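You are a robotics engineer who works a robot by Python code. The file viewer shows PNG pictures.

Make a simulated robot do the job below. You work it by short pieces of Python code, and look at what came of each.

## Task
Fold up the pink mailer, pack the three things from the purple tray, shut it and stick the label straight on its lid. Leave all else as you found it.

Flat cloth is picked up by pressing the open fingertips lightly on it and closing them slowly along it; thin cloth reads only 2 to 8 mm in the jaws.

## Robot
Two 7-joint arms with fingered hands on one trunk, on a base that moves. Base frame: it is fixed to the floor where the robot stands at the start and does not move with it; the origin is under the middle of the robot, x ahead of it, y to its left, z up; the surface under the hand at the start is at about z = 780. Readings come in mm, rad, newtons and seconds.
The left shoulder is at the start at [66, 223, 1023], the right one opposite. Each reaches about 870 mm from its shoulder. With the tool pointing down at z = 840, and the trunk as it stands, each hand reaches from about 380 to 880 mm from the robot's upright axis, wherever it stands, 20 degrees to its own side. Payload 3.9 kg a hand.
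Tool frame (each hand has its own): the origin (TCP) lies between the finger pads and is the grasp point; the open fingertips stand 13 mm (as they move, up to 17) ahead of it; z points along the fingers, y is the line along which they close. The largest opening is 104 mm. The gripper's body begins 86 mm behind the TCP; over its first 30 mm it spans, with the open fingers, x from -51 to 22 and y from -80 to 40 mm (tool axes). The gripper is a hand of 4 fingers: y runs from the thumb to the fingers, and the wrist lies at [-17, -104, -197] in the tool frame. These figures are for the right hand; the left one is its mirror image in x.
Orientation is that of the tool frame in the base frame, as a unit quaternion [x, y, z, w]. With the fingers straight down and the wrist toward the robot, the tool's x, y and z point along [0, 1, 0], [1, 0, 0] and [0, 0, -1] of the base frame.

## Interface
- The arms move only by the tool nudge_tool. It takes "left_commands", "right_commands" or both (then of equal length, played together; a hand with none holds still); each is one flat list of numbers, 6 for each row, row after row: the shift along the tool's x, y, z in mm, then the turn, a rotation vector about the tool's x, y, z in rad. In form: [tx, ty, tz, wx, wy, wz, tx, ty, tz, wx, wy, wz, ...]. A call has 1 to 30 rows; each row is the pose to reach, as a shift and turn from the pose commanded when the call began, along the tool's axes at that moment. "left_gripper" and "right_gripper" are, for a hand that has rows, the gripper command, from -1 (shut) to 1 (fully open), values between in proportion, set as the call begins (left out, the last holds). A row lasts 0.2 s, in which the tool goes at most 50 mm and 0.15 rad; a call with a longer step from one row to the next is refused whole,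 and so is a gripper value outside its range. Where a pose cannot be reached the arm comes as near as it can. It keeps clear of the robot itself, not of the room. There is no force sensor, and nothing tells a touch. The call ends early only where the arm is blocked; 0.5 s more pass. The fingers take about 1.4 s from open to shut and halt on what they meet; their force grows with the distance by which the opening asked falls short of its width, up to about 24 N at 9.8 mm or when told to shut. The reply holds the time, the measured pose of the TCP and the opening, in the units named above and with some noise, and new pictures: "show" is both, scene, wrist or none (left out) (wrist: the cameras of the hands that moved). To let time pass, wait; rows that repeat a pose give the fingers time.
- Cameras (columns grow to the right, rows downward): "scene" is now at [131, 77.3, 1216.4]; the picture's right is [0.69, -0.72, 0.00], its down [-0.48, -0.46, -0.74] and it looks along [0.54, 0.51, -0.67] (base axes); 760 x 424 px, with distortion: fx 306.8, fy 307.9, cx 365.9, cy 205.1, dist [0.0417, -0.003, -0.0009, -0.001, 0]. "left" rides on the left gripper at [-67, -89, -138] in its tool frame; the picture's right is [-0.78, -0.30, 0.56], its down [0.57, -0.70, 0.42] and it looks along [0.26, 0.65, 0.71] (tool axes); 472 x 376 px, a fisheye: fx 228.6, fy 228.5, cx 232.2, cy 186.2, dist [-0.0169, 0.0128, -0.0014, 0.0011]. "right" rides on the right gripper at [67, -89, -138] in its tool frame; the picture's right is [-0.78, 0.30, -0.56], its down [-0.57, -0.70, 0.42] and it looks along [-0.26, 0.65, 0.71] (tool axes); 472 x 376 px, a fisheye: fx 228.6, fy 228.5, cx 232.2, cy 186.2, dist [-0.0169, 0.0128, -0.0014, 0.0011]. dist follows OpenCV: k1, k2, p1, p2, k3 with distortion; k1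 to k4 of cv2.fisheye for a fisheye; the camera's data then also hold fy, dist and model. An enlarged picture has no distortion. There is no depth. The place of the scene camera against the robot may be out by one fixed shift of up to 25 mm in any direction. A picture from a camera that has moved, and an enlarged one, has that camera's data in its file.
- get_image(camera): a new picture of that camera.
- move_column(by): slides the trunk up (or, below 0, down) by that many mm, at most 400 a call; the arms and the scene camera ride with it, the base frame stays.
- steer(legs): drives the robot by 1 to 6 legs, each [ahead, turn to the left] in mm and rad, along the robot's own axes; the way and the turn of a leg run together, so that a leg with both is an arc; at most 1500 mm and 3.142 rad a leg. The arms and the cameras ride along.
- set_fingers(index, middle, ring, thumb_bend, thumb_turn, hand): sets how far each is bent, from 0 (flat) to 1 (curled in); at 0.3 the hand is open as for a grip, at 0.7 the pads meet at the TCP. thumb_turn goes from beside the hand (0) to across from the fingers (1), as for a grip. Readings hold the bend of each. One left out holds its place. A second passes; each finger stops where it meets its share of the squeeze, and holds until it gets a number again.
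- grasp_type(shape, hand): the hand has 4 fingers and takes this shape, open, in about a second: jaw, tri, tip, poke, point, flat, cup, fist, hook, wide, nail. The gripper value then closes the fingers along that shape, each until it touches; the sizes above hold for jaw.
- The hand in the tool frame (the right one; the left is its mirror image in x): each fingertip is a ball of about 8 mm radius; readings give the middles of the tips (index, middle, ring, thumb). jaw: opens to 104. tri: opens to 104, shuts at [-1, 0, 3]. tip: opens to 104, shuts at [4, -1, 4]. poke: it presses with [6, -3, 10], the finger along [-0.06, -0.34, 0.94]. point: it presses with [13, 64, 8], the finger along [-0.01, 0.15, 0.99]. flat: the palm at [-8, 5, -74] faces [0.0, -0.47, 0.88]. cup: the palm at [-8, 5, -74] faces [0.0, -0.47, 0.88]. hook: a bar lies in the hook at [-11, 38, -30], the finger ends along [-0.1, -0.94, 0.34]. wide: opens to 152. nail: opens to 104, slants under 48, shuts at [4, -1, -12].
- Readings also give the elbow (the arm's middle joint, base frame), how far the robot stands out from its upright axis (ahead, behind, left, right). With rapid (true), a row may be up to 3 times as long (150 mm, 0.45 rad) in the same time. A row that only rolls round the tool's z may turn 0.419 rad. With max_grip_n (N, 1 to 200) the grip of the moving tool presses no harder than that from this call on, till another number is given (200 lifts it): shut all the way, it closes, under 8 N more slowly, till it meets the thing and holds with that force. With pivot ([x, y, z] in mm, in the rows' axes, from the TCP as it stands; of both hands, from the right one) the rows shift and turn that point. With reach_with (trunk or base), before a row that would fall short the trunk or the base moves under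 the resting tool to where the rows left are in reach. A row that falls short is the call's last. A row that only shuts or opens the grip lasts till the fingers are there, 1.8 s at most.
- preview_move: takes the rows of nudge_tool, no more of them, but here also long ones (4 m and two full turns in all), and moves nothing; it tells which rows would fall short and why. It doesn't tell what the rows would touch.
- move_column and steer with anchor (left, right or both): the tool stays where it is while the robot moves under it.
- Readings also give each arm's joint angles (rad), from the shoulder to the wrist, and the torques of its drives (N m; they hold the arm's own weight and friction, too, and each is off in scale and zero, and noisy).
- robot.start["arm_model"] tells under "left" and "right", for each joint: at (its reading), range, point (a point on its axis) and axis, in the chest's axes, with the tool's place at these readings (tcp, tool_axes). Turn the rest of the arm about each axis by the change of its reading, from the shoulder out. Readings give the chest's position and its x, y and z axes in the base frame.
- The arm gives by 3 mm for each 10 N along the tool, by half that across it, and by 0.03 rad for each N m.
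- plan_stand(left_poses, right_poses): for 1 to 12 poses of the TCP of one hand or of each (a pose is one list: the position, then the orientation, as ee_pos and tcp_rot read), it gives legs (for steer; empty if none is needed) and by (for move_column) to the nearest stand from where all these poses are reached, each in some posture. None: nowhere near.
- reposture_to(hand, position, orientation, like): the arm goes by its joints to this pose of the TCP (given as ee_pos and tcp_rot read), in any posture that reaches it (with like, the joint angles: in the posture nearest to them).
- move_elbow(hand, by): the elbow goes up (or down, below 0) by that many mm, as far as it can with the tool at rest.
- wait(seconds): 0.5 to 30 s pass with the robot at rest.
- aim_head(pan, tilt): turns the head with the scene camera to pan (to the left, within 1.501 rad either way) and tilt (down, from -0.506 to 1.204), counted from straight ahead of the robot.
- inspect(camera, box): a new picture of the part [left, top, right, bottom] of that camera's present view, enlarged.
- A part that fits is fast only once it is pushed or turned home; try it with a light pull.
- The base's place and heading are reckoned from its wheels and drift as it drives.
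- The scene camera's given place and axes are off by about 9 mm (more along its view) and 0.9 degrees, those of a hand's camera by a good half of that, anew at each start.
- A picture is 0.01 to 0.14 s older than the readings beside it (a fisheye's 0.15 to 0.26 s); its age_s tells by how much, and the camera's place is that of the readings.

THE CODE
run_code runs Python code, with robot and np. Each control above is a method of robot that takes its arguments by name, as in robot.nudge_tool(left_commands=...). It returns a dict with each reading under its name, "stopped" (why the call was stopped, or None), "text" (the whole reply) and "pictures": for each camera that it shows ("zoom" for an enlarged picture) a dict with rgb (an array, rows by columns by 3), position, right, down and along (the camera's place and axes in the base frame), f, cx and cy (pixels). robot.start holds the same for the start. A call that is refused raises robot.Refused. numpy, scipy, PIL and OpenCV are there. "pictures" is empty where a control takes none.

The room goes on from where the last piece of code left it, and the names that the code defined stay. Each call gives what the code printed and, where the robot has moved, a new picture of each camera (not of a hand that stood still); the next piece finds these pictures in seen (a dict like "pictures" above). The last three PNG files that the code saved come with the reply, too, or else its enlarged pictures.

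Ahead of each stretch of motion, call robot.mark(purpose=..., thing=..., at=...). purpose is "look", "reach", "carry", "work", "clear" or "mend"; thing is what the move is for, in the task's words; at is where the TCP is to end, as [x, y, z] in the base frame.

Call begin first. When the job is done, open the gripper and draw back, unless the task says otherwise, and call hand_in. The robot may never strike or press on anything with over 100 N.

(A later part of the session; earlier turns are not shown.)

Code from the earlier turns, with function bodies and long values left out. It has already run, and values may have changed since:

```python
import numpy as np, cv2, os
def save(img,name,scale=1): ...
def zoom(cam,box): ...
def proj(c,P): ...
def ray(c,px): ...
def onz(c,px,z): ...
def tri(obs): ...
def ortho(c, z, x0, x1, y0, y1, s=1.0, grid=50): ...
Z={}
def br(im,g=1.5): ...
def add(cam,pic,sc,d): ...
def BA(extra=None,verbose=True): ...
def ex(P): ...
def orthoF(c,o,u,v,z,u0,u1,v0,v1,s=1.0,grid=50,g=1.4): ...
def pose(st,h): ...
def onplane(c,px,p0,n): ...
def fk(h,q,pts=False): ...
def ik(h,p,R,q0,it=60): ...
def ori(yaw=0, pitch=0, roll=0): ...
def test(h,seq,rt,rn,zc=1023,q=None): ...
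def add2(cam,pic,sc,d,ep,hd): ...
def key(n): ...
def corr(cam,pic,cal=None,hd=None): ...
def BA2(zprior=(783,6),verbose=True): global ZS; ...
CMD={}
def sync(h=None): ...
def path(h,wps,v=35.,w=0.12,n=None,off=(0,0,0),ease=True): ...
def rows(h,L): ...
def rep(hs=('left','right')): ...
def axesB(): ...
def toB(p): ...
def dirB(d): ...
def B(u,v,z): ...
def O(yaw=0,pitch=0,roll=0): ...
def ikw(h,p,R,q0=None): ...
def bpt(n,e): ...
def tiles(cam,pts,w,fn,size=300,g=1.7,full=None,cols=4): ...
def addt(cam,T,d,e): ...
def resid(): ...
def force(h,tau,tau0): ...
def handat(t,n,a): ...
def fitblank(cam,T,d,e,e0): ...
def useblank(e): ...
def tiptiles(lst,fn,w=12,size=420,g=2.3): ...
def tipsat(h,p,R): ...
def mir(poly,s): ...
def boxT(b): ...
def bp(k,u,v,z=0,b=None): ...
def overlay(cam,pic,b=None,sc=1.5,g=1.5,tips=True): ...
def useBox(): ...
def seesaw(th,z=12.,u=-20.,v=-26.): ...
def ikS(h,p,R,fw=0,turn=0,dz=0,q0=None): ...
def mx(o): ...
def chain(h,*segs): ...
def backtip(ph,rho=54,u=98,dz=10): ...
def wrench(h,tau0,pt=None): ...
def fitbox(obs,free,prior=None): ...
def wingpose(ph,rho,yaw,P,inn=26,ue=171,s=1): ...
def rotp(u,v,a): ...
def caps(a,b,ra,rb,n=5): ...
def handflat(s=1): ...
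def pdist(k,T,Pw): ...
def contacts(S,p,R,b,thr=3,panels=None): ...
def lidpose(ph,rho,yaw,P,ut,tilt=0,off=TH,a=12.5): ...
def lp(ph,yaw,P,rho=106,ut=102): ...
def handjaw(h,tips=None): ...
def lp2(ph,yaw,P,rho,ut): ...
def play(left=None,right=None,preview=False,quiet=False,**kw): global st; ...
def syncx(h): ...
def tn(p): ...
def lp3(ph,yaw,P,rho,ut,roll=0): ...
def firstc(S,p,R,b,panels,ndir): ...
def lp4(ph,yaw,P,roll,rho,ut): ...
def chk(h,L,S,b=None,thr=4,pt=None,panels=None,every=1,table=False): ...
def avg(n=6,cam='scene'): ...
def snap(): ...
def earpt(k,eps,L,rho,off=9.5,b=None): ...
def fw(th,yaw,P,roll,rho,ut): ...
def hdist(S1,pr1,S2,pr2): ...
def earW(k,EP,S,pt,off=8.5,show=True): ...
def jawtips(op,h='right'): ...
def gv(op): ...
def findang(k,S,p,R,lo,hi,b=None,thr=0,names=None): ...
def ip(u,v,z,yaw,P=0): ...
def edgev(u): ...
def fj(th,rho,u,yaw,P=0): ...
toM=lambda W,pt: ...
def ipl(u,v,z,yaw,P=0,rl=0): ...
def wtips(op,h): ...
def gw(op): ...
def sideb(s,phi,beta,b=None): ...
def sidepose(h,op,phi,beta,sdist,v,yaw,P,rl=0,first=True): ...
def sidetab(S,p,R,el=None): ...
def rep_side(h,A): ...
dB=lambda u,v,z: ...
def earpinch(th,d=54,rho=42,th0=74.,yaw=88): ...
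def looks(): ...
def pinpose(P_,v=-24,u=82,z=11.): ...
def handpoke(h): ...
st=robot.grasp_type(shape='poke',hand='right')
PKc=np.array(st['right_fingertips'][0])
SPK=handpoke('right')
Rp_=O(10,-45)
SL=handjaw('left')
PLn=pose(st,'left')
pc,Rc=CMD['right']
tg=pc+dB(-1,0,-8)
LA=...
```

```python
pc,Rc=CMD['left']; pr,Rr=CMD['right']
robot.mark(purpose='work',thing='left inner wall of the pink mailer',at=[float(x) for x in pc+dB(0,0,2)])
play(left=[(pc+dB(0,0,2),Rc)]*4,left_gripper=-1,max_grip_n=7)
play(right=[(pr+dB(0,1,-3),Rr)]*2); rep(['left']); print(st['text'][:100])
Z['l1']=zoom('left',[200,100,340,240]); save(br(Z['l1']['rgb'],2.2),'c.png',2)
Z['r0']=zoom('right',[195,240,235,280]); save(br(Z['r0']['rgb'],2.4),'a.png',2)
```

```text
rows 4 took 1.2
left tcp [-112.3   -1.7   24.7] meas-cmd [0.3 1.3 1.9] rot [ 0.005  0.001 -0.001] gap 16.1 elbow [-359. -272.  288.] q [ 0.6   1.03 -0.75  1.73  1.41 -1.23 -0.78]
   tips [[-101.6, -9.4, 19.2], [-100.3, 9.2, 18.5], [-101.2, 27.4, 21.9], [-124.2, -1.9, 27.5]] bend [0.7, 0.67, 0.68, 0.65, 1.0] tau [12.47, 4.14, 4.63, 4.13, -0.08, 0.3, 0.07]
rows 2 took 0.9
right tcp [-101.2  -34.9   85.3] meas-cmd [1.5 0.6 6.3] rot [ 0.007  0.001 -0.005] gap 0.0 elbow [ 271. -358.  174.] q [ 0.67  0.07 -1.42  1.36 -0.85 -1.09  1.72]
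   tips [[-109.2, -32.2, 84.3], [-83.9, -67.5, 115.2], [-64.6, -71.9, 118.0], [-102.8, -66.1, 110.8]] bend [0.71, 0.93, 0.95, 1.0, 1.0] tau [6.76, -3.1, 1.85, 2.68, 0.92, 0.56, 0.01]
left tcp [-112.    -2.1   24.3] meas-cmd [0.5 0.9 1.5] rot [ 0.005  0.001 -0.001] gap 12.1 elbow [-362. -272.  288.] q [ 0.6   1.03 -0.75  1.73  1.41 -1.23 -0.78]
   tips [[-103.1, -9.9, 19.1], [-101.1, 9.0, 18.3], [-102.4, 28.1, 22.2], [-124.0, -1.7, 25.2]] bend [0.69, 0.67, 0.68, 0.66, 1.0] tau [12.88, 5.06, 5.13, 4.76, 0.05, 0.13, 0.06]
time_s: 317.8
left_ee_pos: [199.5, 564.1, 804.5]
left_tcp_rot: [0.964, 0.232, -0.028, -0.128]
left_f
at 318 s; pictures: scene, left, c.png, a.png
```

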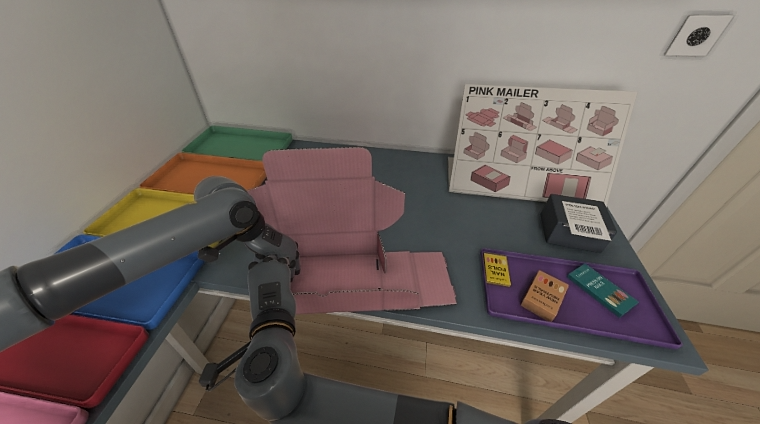

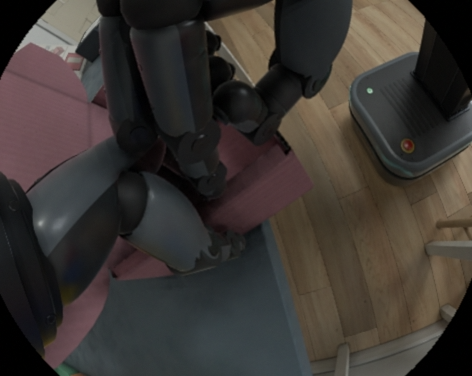

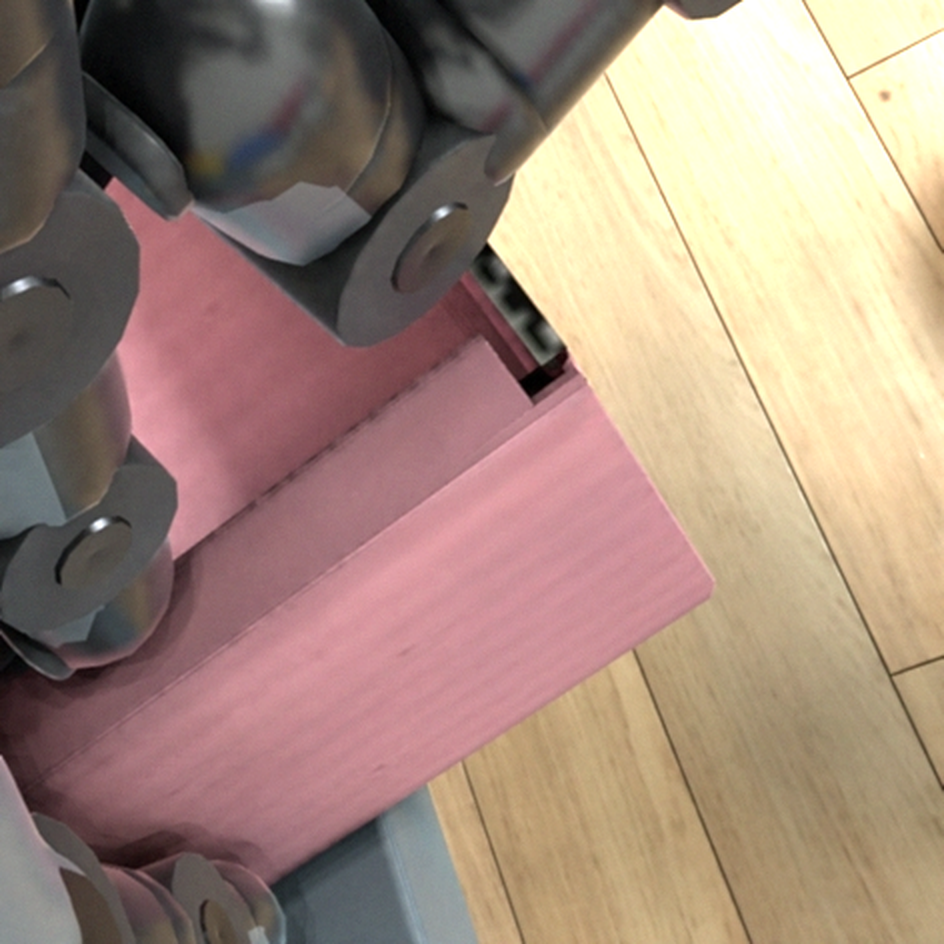

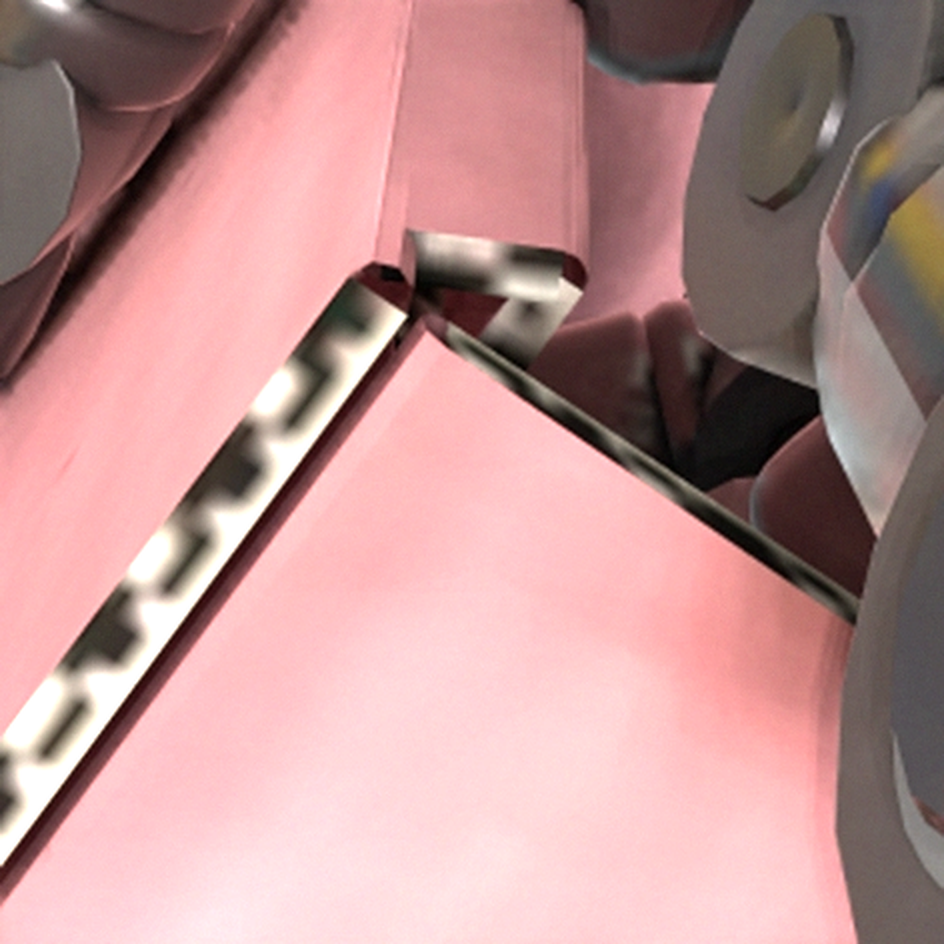

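```python
tauR0=[7.64,-4.61,2.66,4.22,-0.03,0.57,0.18]
print(wrench('right',tauR0))
pr,Rr=CMD['right']; tg=pr+dB(0.5,2,-6)
robot.mark(purpose='work',thing='top of the left side wall of the pink mailer',at=[float(x) for x in tg])
play(right=path('right',[(tg,Rr)],n=2,ease=False)); rep(['left']); print(wrench('right',tauR0))
Z['l1']=zoom('left',[130,40,340,250]); save(br(Z['l1']['rgb'],2.2),'c.png',2)
Z['r0']=zoom('right',[195,240,235,280]); save(br(Z['r0']['rgb'],2.4),'a.png',2)
Z['r1']=zoom('right',[170,110,330,270]); save(br(Z['r1']['rgb'],2.8),'b.png',2)
```

```text
[-0.3  1.9 -3.9]
rows 2 took 0.9
right tcp [-102.8  -34.    82.1] meas-cmd [-0.6 -0.5  9.1] rot [ 0.012  0.008 -0.001] gap 0.0 elbow [ 270. -356.  171.] q [ 0.67  0.07 -1.42  1.35 -0.86 -1.09  1.74]
   tips [[-110.9, -31.3, 81.1], [-85.2, -66.6, 111.7], [-65.9, -71.0, 114.3], [-104.2, -65.3, 107.5]] bend [0.71, 0.93, 0.95, 1.0, 1.0] tau [3.94, -0.24, 0.85, -0.5, 2.28, 0.76, 0.0]
left tcp [-114.2   -2.4   24.1] meas-cmd [-1.7  0.6  1.3] rot [ 0.005  0.001 -0.001] gap 11.9 elbow [-360. -273.  288.] q [ 0.6   1.03 -0.76  1.72  1.41 -1.23 -0.78]
   tips [[-105.3, -10.2, 18.9], [-103.3, 8.7, 18.1], [-104.6, 27.8, 22.0], [-126.8, -1.2, 25.1]] bend [0.69, 0.67, 0.68, 0.65, 1.0] tau [13.22, 4.81, 4.99, 5.94, 0.47, 0.04, 0.22]
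[ -0.2   4.9 -11.6]
at 319 s; pictures: scene, c.png, a.png, b.png
```

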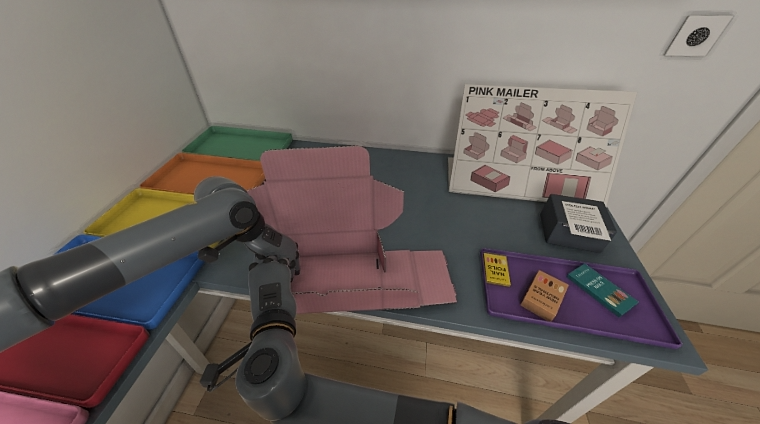

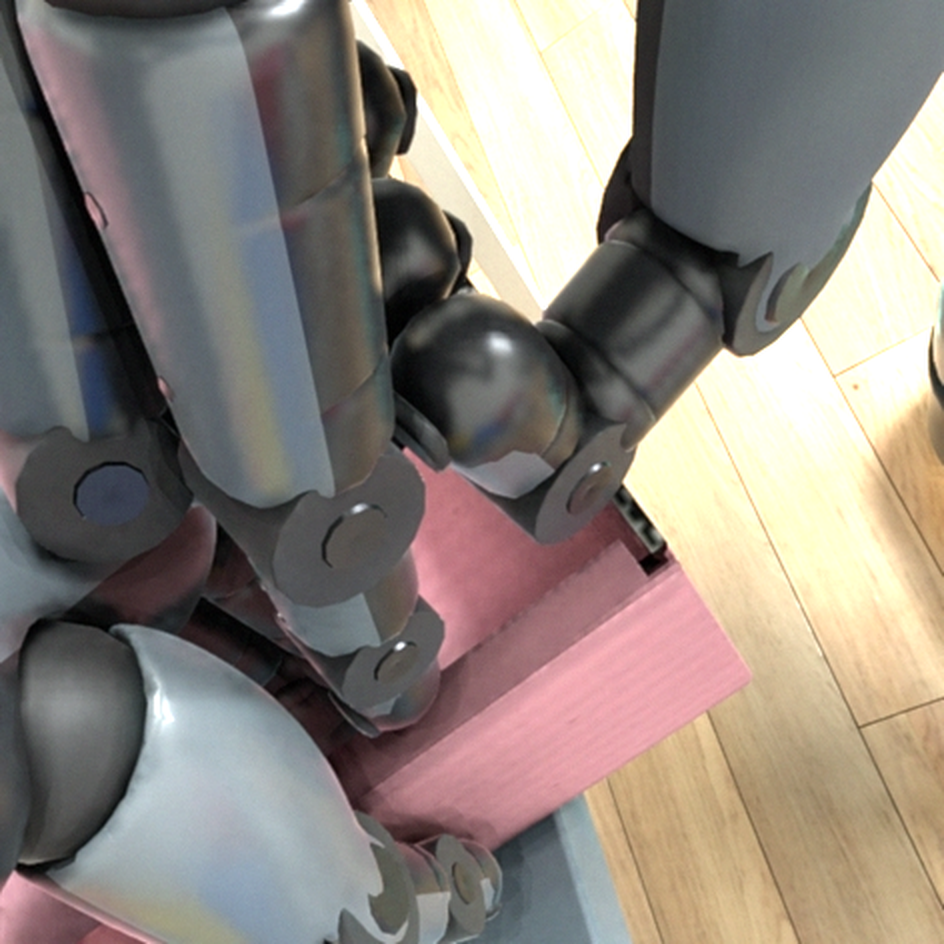

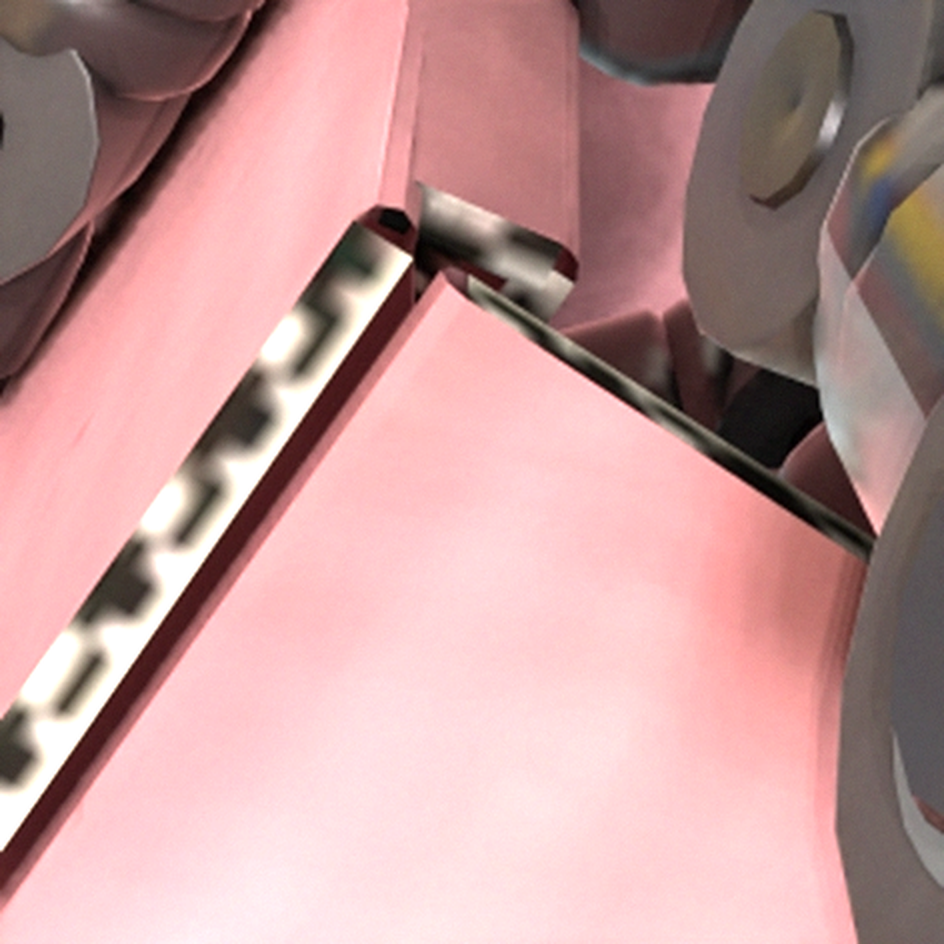

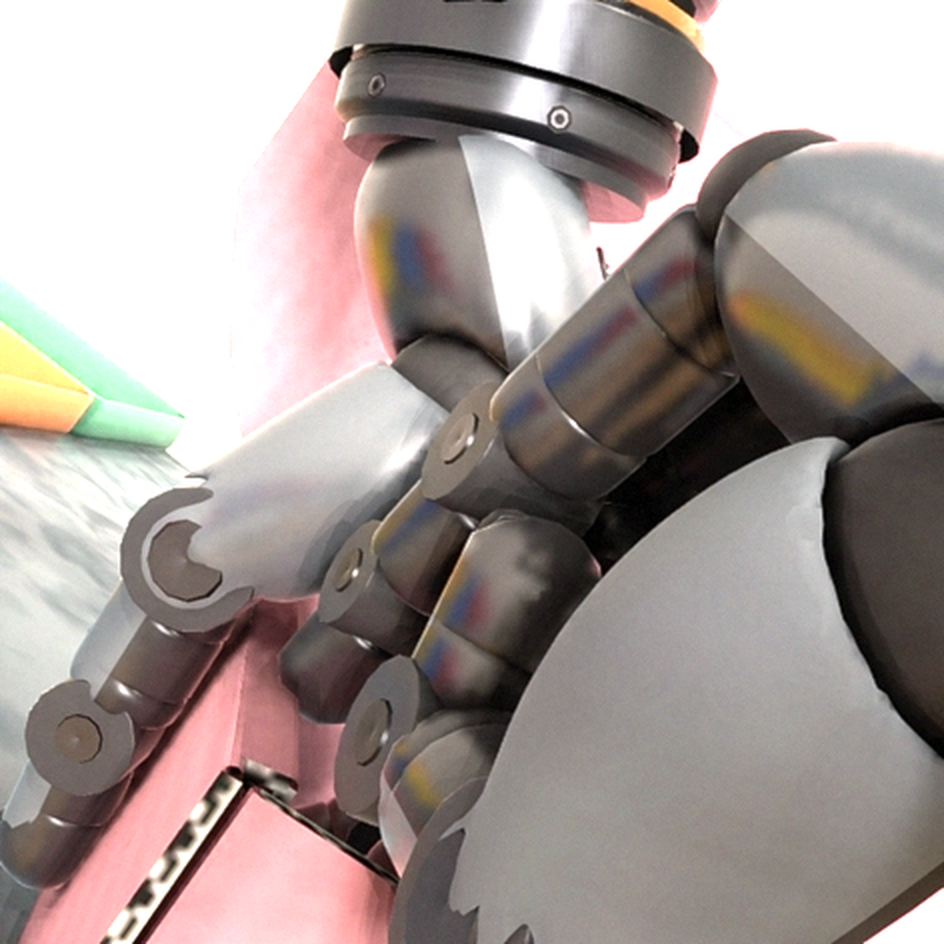

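```python
pr,Rr=CMD['right']; tg=pr+dB(1.5,1.5,-6)
robot.mark(purpose='work',thing='top of the left side wall of the pink mailer',at=[float(x) for x in tg])
play(right=path('right',[(tg,Rr)],n=2,ease=False)); rep(['left']); print(wrench('right',tauR0)); print(st['text'][:60],'...',st['text'][-200:])
Z['l1']=zoom('left',[130,40,340,250]); save(br(Z['l1']['rgb'],2.2),'c.png',2)
Z['r0']=zoom('right',[195,240,235,280]); save(br(Z['r0']['rgb'],2.4),'a.png',2)
```

```text
rows 2 took 0.9
right tcp [-103.2  -35.7   81. ] meas-cmd [-2.5 -3.7 14. ] rot [0.018 0.014 0.001] gap 0.0 elbow [ 273. -361.  177.] q [ 0.67  0.07 -1.42  1.34 -0.88 -1.08  1.76]
   tips [[-110.7, -32.1, 81.3], [-85.4, -68.4, 110.3], [-66.0, -72.8, 112.8], [-104.4, -67.1, 106.2]] bend [0.7, 0.93, 0.95, 1.0, 1.0] tau [0.51, 2.66, -0.59, -4.18, 3.53, 0.71, -0.42]
left tcp [-114.4   -2.9   24.2] meas-cmd [-1.9  0.1  1.4] rot [ 0.005 -0.001  0.001] gap 12.3 elbow [-360. -273.  288.] q [ 0.6   1.03 -0.76  1.72  1.41 -1.23 -0.78]
   tips [[-105.5, -10.6, 19.0], [-103.5, 8.3, 18.2], [-104.9, 27.4, 22.1], [-127.5, -2.4, 26.0]] bend [0.69, 0.67, 0.68, 0.66, 1.0] tau [13.32, 4.89, 5.65, 6.25, 0.82, -0.08, 0.21]
[  0.2   7.1 -20.2]
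time_s: 319.6
left_ee_pos: [197.7, 565.9, 804.4]
left_tcp_ro ... tands out: [597.0, 236.0, 519.0, 288.0]
chest position: [-249.5, 170.0, 1180.9]
chest axes: [[0.9579, 0.2872, 0.0034], [-0.2872, 0.9579, 0.0015], [-0.0028, -0.0024, 1.0]]
head pan, tilt: [0.15, 0.721]
at 320 s; pictures: scene, c.png, a.png
```

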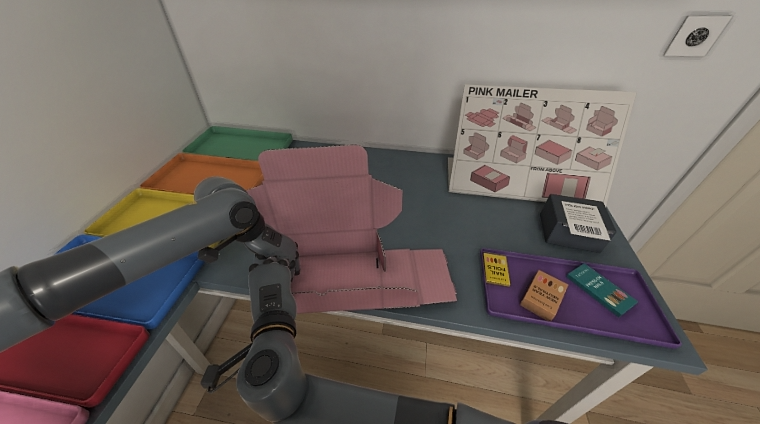

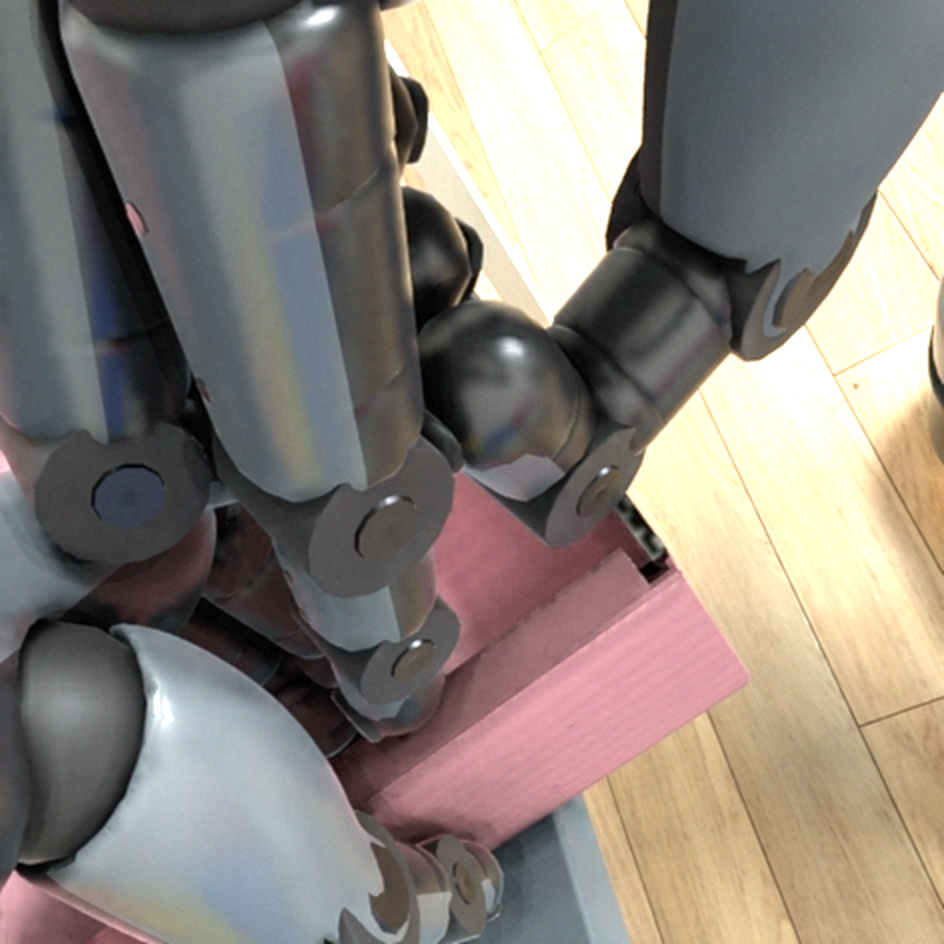

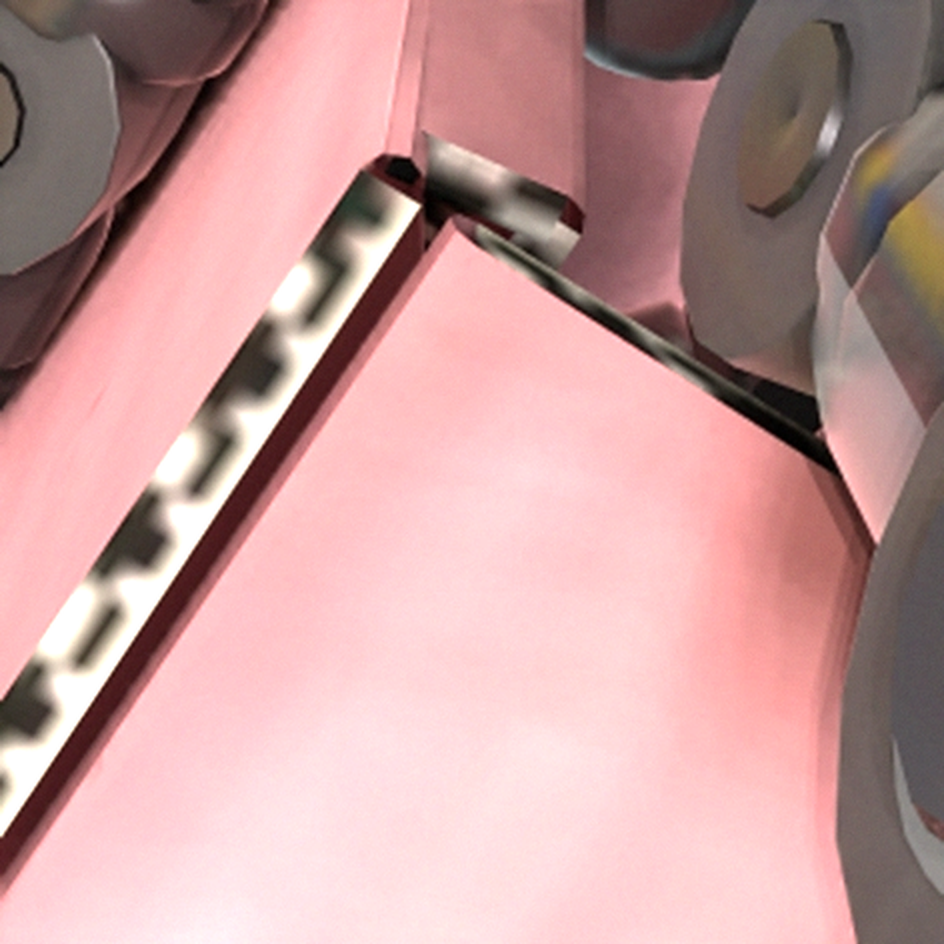

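```python
print(st['text']); print(list(st.keys()))
Z['z2']=zoom('scene',[230,190,430,335]); save(overlay('scene',Z['z2'],sc=2),'c.png')
Z['r2']=zoom('right',[120,280,200,360]); save(br(Z['r2']['rgb'],2.6),'a.png',2)
Z['l2']=zoom('left',[80,220,170,310]); save(br(Z['l2']['rgb'],2.6),'b.png',2)
```

```text
time_s: 319.6
left_ee_pos: [197.7, 565.9, 804.4]
left_tcp_rot: [0.964, 0.233, -0.028, -0.127]
left_finger_gap: 12.3
left_shape: wide
left_bend: [0.69, 0.67, 0.68, 0.66, 1.0]
left_fingertips: [[-7.8, 9.9, 2.7], [11.1, 12.1, 3.0], [30.2, 9.8, -0.3], [0.5, -13.1, 1.6]]
left_joint angles: [0.595, 1.026, -0.756, 1.723, 1.414, -1.227, -0.78]
left_joint torques: [13.32, 4.89, 5.65, 6.25, 0.82, -0.08, 0.21]
left_elbow: [-154.9, 661.0, 1068.7]
right_ee_pos: [173.6, 541.0, 861.2]
right_tcp_rot: [0.411, 0.823, 0.353, 0.17]
right_finger_gap: 0.0
right_shape: poke
right_bend: [0.7, 0.93, 0.95, 1.0, 1.0]
right_fingertips: [[6.7, 3.5, 3.3], [-11.5, -3.3, -45.9], [-29.8, -6.7, -53.3], [6.9, -3.2, -39.6]]
right_joint angles: [0.672, 0.07, -1.424, 1.339, -0.876, -1.08, 1.758]
right_joint torques: [0.51, 2.66, -0.59, -4.18, 3.53, 0.71, -0.42]
right_elbow: [55.4, 58.1, 957.2]
right joints allow a turn about the tool's z of: [0.349, -2.443]
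trunk travel left (down, up): [-634.0, 306.0]
robot x, y, heading: [-249.0, 174.9, 0.297]
stands out: [597.0, 236.0, 519.0, 288.0]
chest position: [-249.5, 170.0, 1180.9]
chest axes: [[0.9579, 0.2872, 0.0034], [-0.2872, 0.9579, 0.0015], [-0.0028, -0.0024, 1.0]]
head pan, tilt: [0.15, 0.721]
['stopped', 'text', 'time_s', 'left_ee_pos', 'left_tcp_rot', 'left_finger_gap', 'left_shape', 'left_bend', 'left_fingertips', 'left_joint angles', 'left_joint torques', 'left_elbow', 'right_ee_pos', 'right_tcp_rot', 'right_finger_gap', 'right_shape', 'right_bend', 'right_fingertips', 'right_joint angles', 'right_joint torques', 'right_elbow', "right joints allow a turn about the tool's z of", 'trunk travel left (down, up)', 'robot x, y, heading', 'stands out', 'chest position', 'chest axes', 'head pan, tilt', 'pictures']
at 320 s; pictures: c.png, a.png, b.png
```

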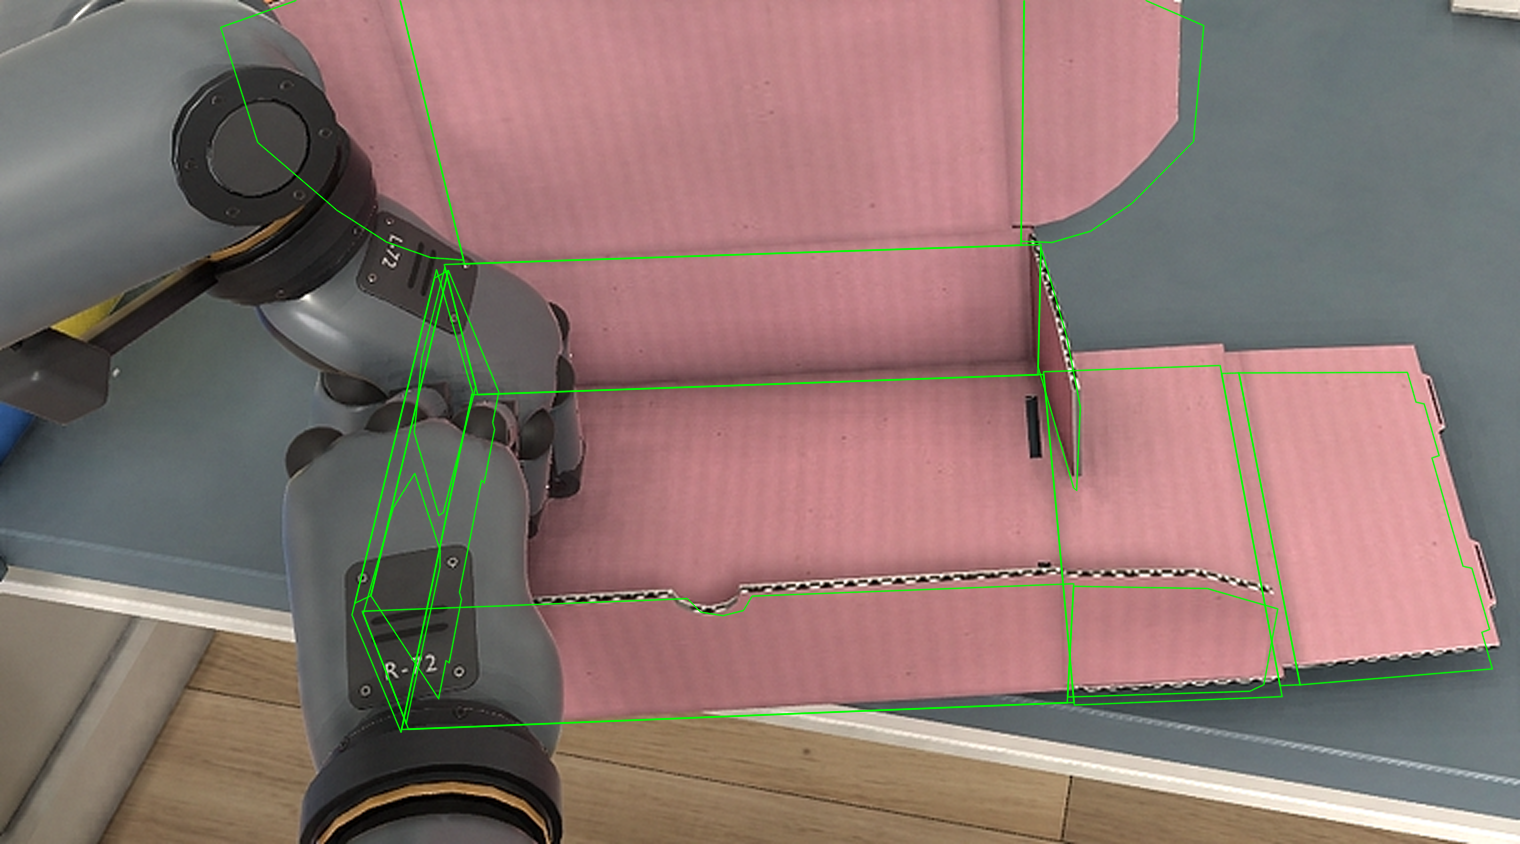

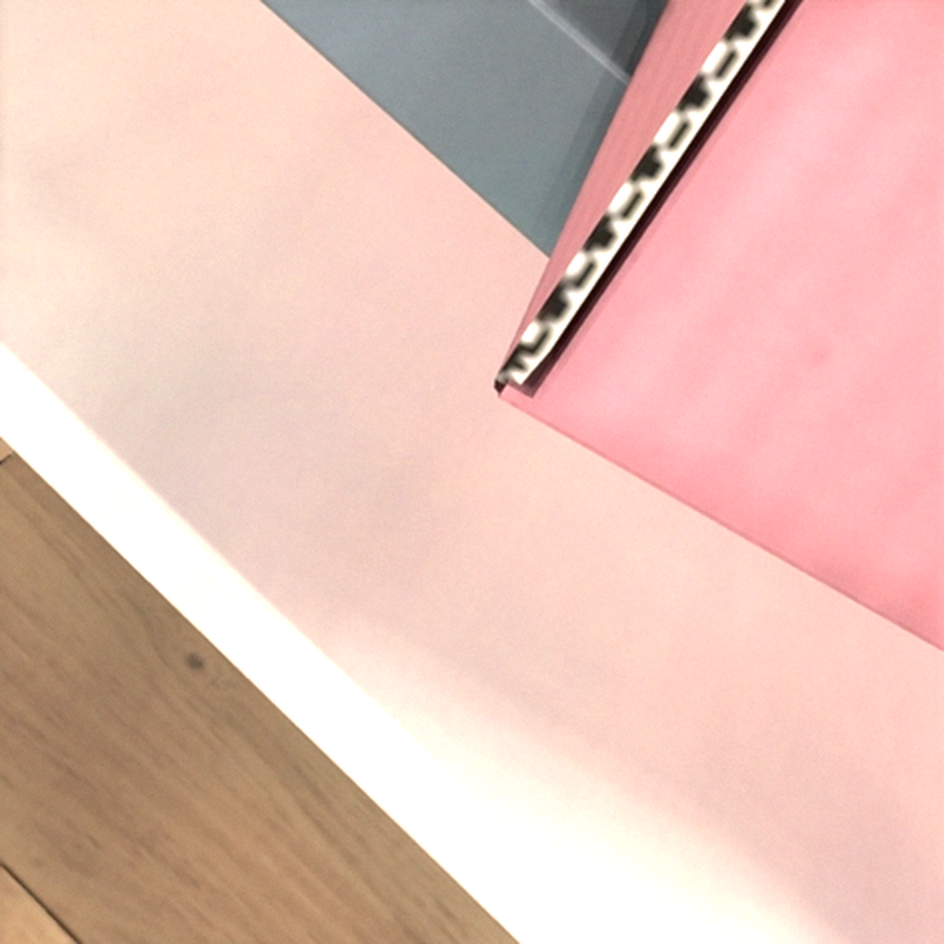

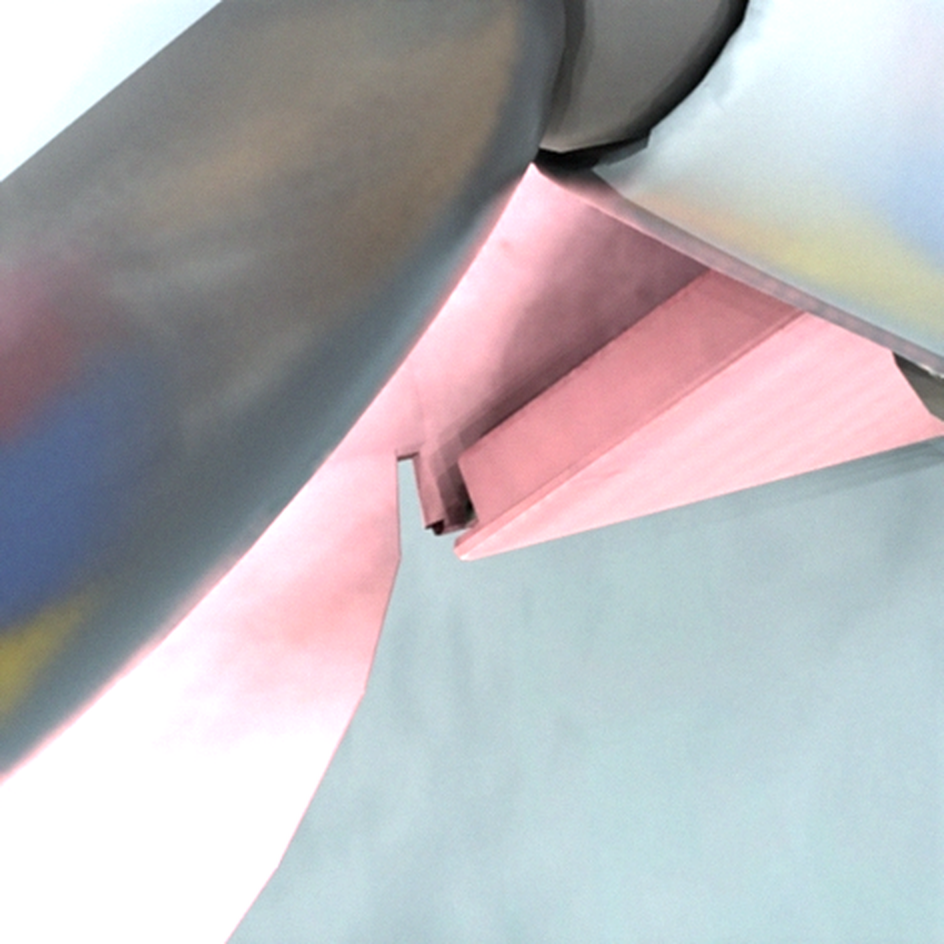

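```python
pc,Rc=CMD['left']; pr,Rr=CMD['right']
robot.mark(purpose='work',thing='left inner wall of the pink mailer',at=[float(x) for x in pc])
play(left=[(pc,Rc)]*5,right=[(pr+dB(1.5,0,0),Rr)]*5,left_gripper=-1,max_grip_n=200); print(wrench('right',tauR0)); print(st['text'][:60])
Z['r0']=zoom('right',[195,240,235,280]); save(br(Z['r0']['rgb'],2.4),'a.png',2)
Z['z2']=zoom('scene',[230,190,430,335]); save(overlay('scene',Z['z2'],sc=2),'c.png')
```

```text
rows 5 took 1.1
left tcp [-114.4   -2.8   24.2] meas-cmd [-1.8  0.2  1.4] rot [ 0.007  0.001 -0.005] gap 9.5 elbow [-360. -273.  288.] q [ 0.6   1.03 -0.75  1.72  1.42 -1.23 -0.78]
   tips [[-105.7, -11.0, 18.6], [-104.8, 8.5, 17.9], [-104.7, 27.4, 22.2], [-125.3, -1.5, 25.3]] bend [0.7, 0.68, 0.69, 0.67, 1.0] tau [13.48, 4.58, 5.38, 6.24, 0.55, 0.0, 0.26]
right tcp [-100.5  -32.1   81. ] meas-cmd [-1.3 -0.1 14. ] rot [ 0.017  0.014 -0.   ] gap 0.0 elbow [ 274. -361.  175.] q [ 0.67  0.08 -1.42  1.34 -0.88 -1.08  1.76]
   tips [[-108.3, -29.8, 79.2], [-82.7, -64.9, 110.3], [-63.3, -69.3, 112.8], [-101.4, -64.7, 106.1]] bend [0.7, 0.93, 0.95, 1.0, 1.0] tau [0.52, 1.05, -2.29, -3.85, 3.66, 1.05, -0.39]
[ -3.1   6.8 -21.7]
time_s: 320.7
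left_ee_pos: [197.8, 565.9, 804.4]
left_tcp_ro
at 321 s; pictures: scene, left, a.png, c.png
```

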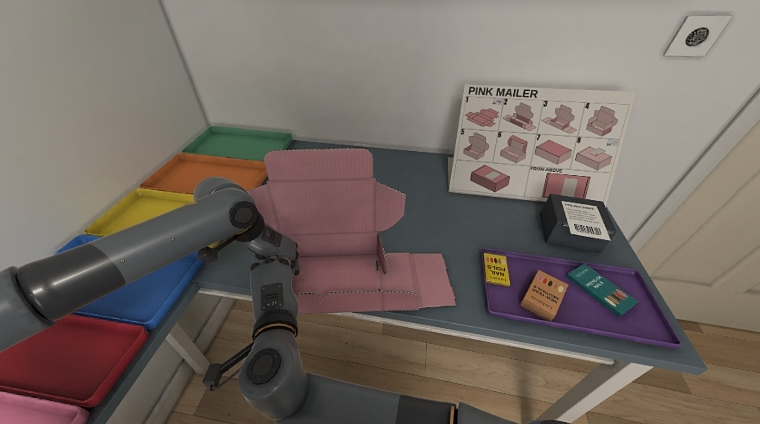

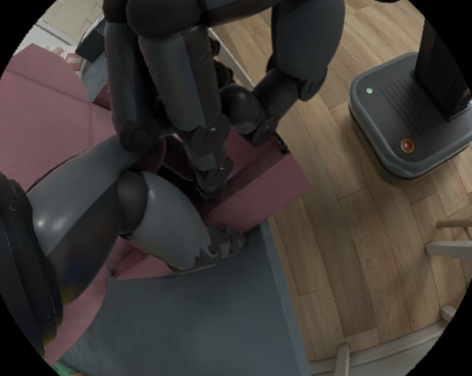

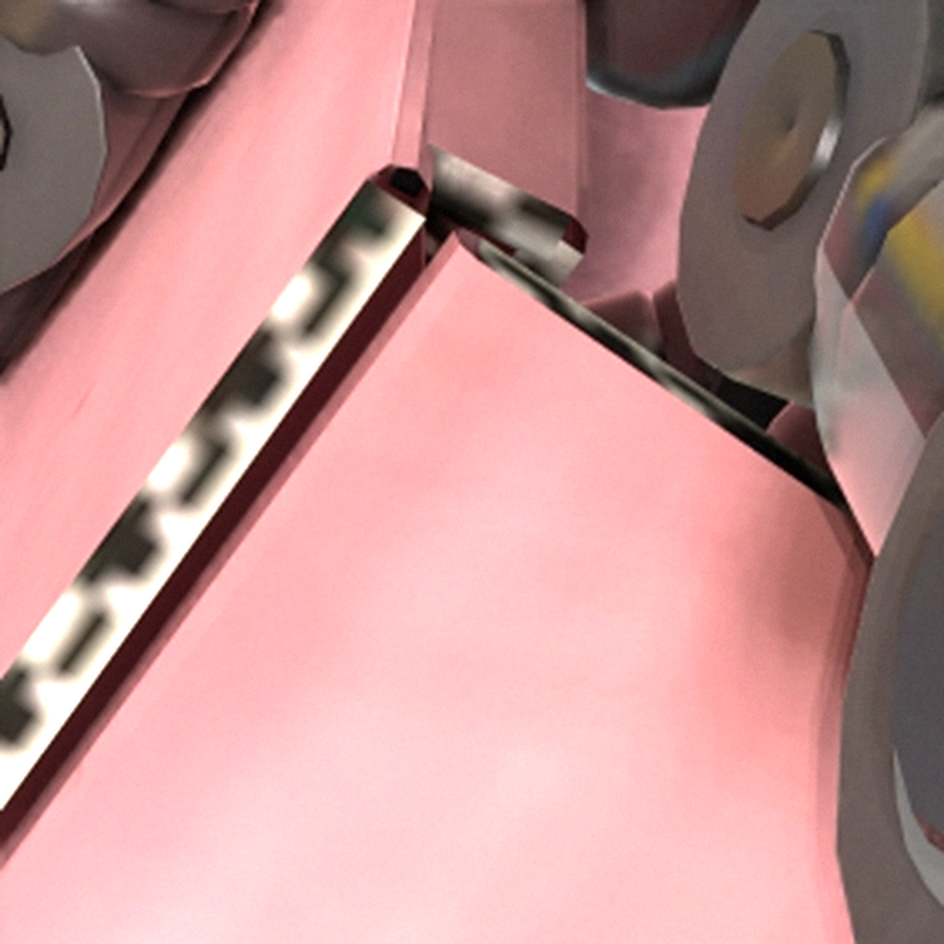

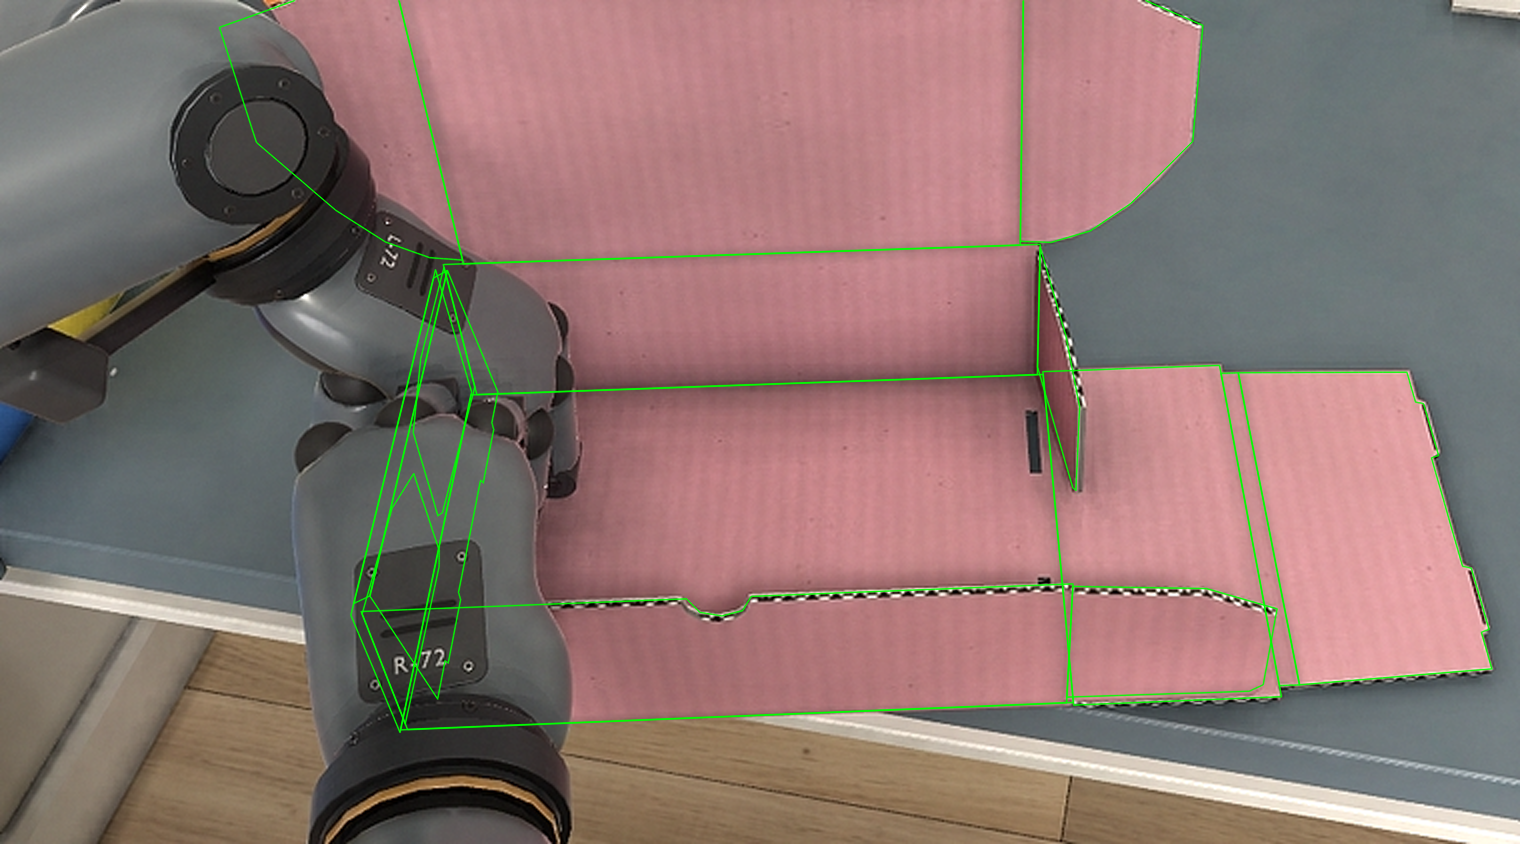

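```python
LA=path('right',[(B(-104,-48,100),Rp_),(B(-50,-60,118),O(8,-26)),(B(35,-50,118),O(5,-3))],v=36,w=0.13,off=PKc)
print([hdist(SPK,x,handjaw('left'),pose(st,'left'))[0] for x in LA])
robot.mark(purpose='clear',thing='top of the left side wall of the pink mailer',at=[float(x) for x in LA[-1][0]])
play(right=LA); rep(['left'])
full=robot.get_image(camera='right')['pictures']['right']
T_=tiles('right',{'ftab':B(-110,-39,4),'top':B(-114,-71,78),'btab':B(-110,39,4)},28,'a.png',size=472,g=2.8,cols=3)
Z['s2']=zoom('scene',[266,275,296,300]); save(br(Z['s2']['rgb'],2.4),'b.png',1.6)
```

```text
[9, 18, 20, 29, 40, 56, 72, 88]
rows 8 took 2.8
right tcp [ 41.5 -42.4 117.9] meas-cmd [ 1.5  1.1 -1.4] rot [-0.003 -0.003 -0.004] gap 0.0 elbow [ 329. -353.  188.] q [ 0.67  0.25 -0.97  1.84  0.14 -1.52  0.97]
   tips [[33.9, -42.8, 114.4], [53.3, -47.0, 163.6], [71.8, -49.2, 170.9], [35.2, -48.0, 157.6]] bend [0.71, 0.93, 0.95, 1.0, 1.0] tau [12.64, -2.93, 5.41, 5.74, -1.49, 0.54, 0.34]
left tcp [-114.1   -1.9   24. ] meas-cmd [-1.5  1.1  1.2] rot [ 0.002 -0.003 -0.007] gap 9.4 elbow [-362. -271.  288.] q [ 0.6   1.03 -0.75  1.73  1.42 -1.23 -0.78]
   tips [[-105.3, -10.2, 18.5], [-104.5, 9.3, 17.7], [-104.3, 28.2, 21.8], [-123.8, -1.9, 24.2]] bend [0.7, 0.68, 0.69, 0.67, 1.0] tau [12.81, 5.34, 5.1, 3.7, -0.54, 0.15, 0.12]
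at 323 s; pictures: scene, right, a.png, b.png
```

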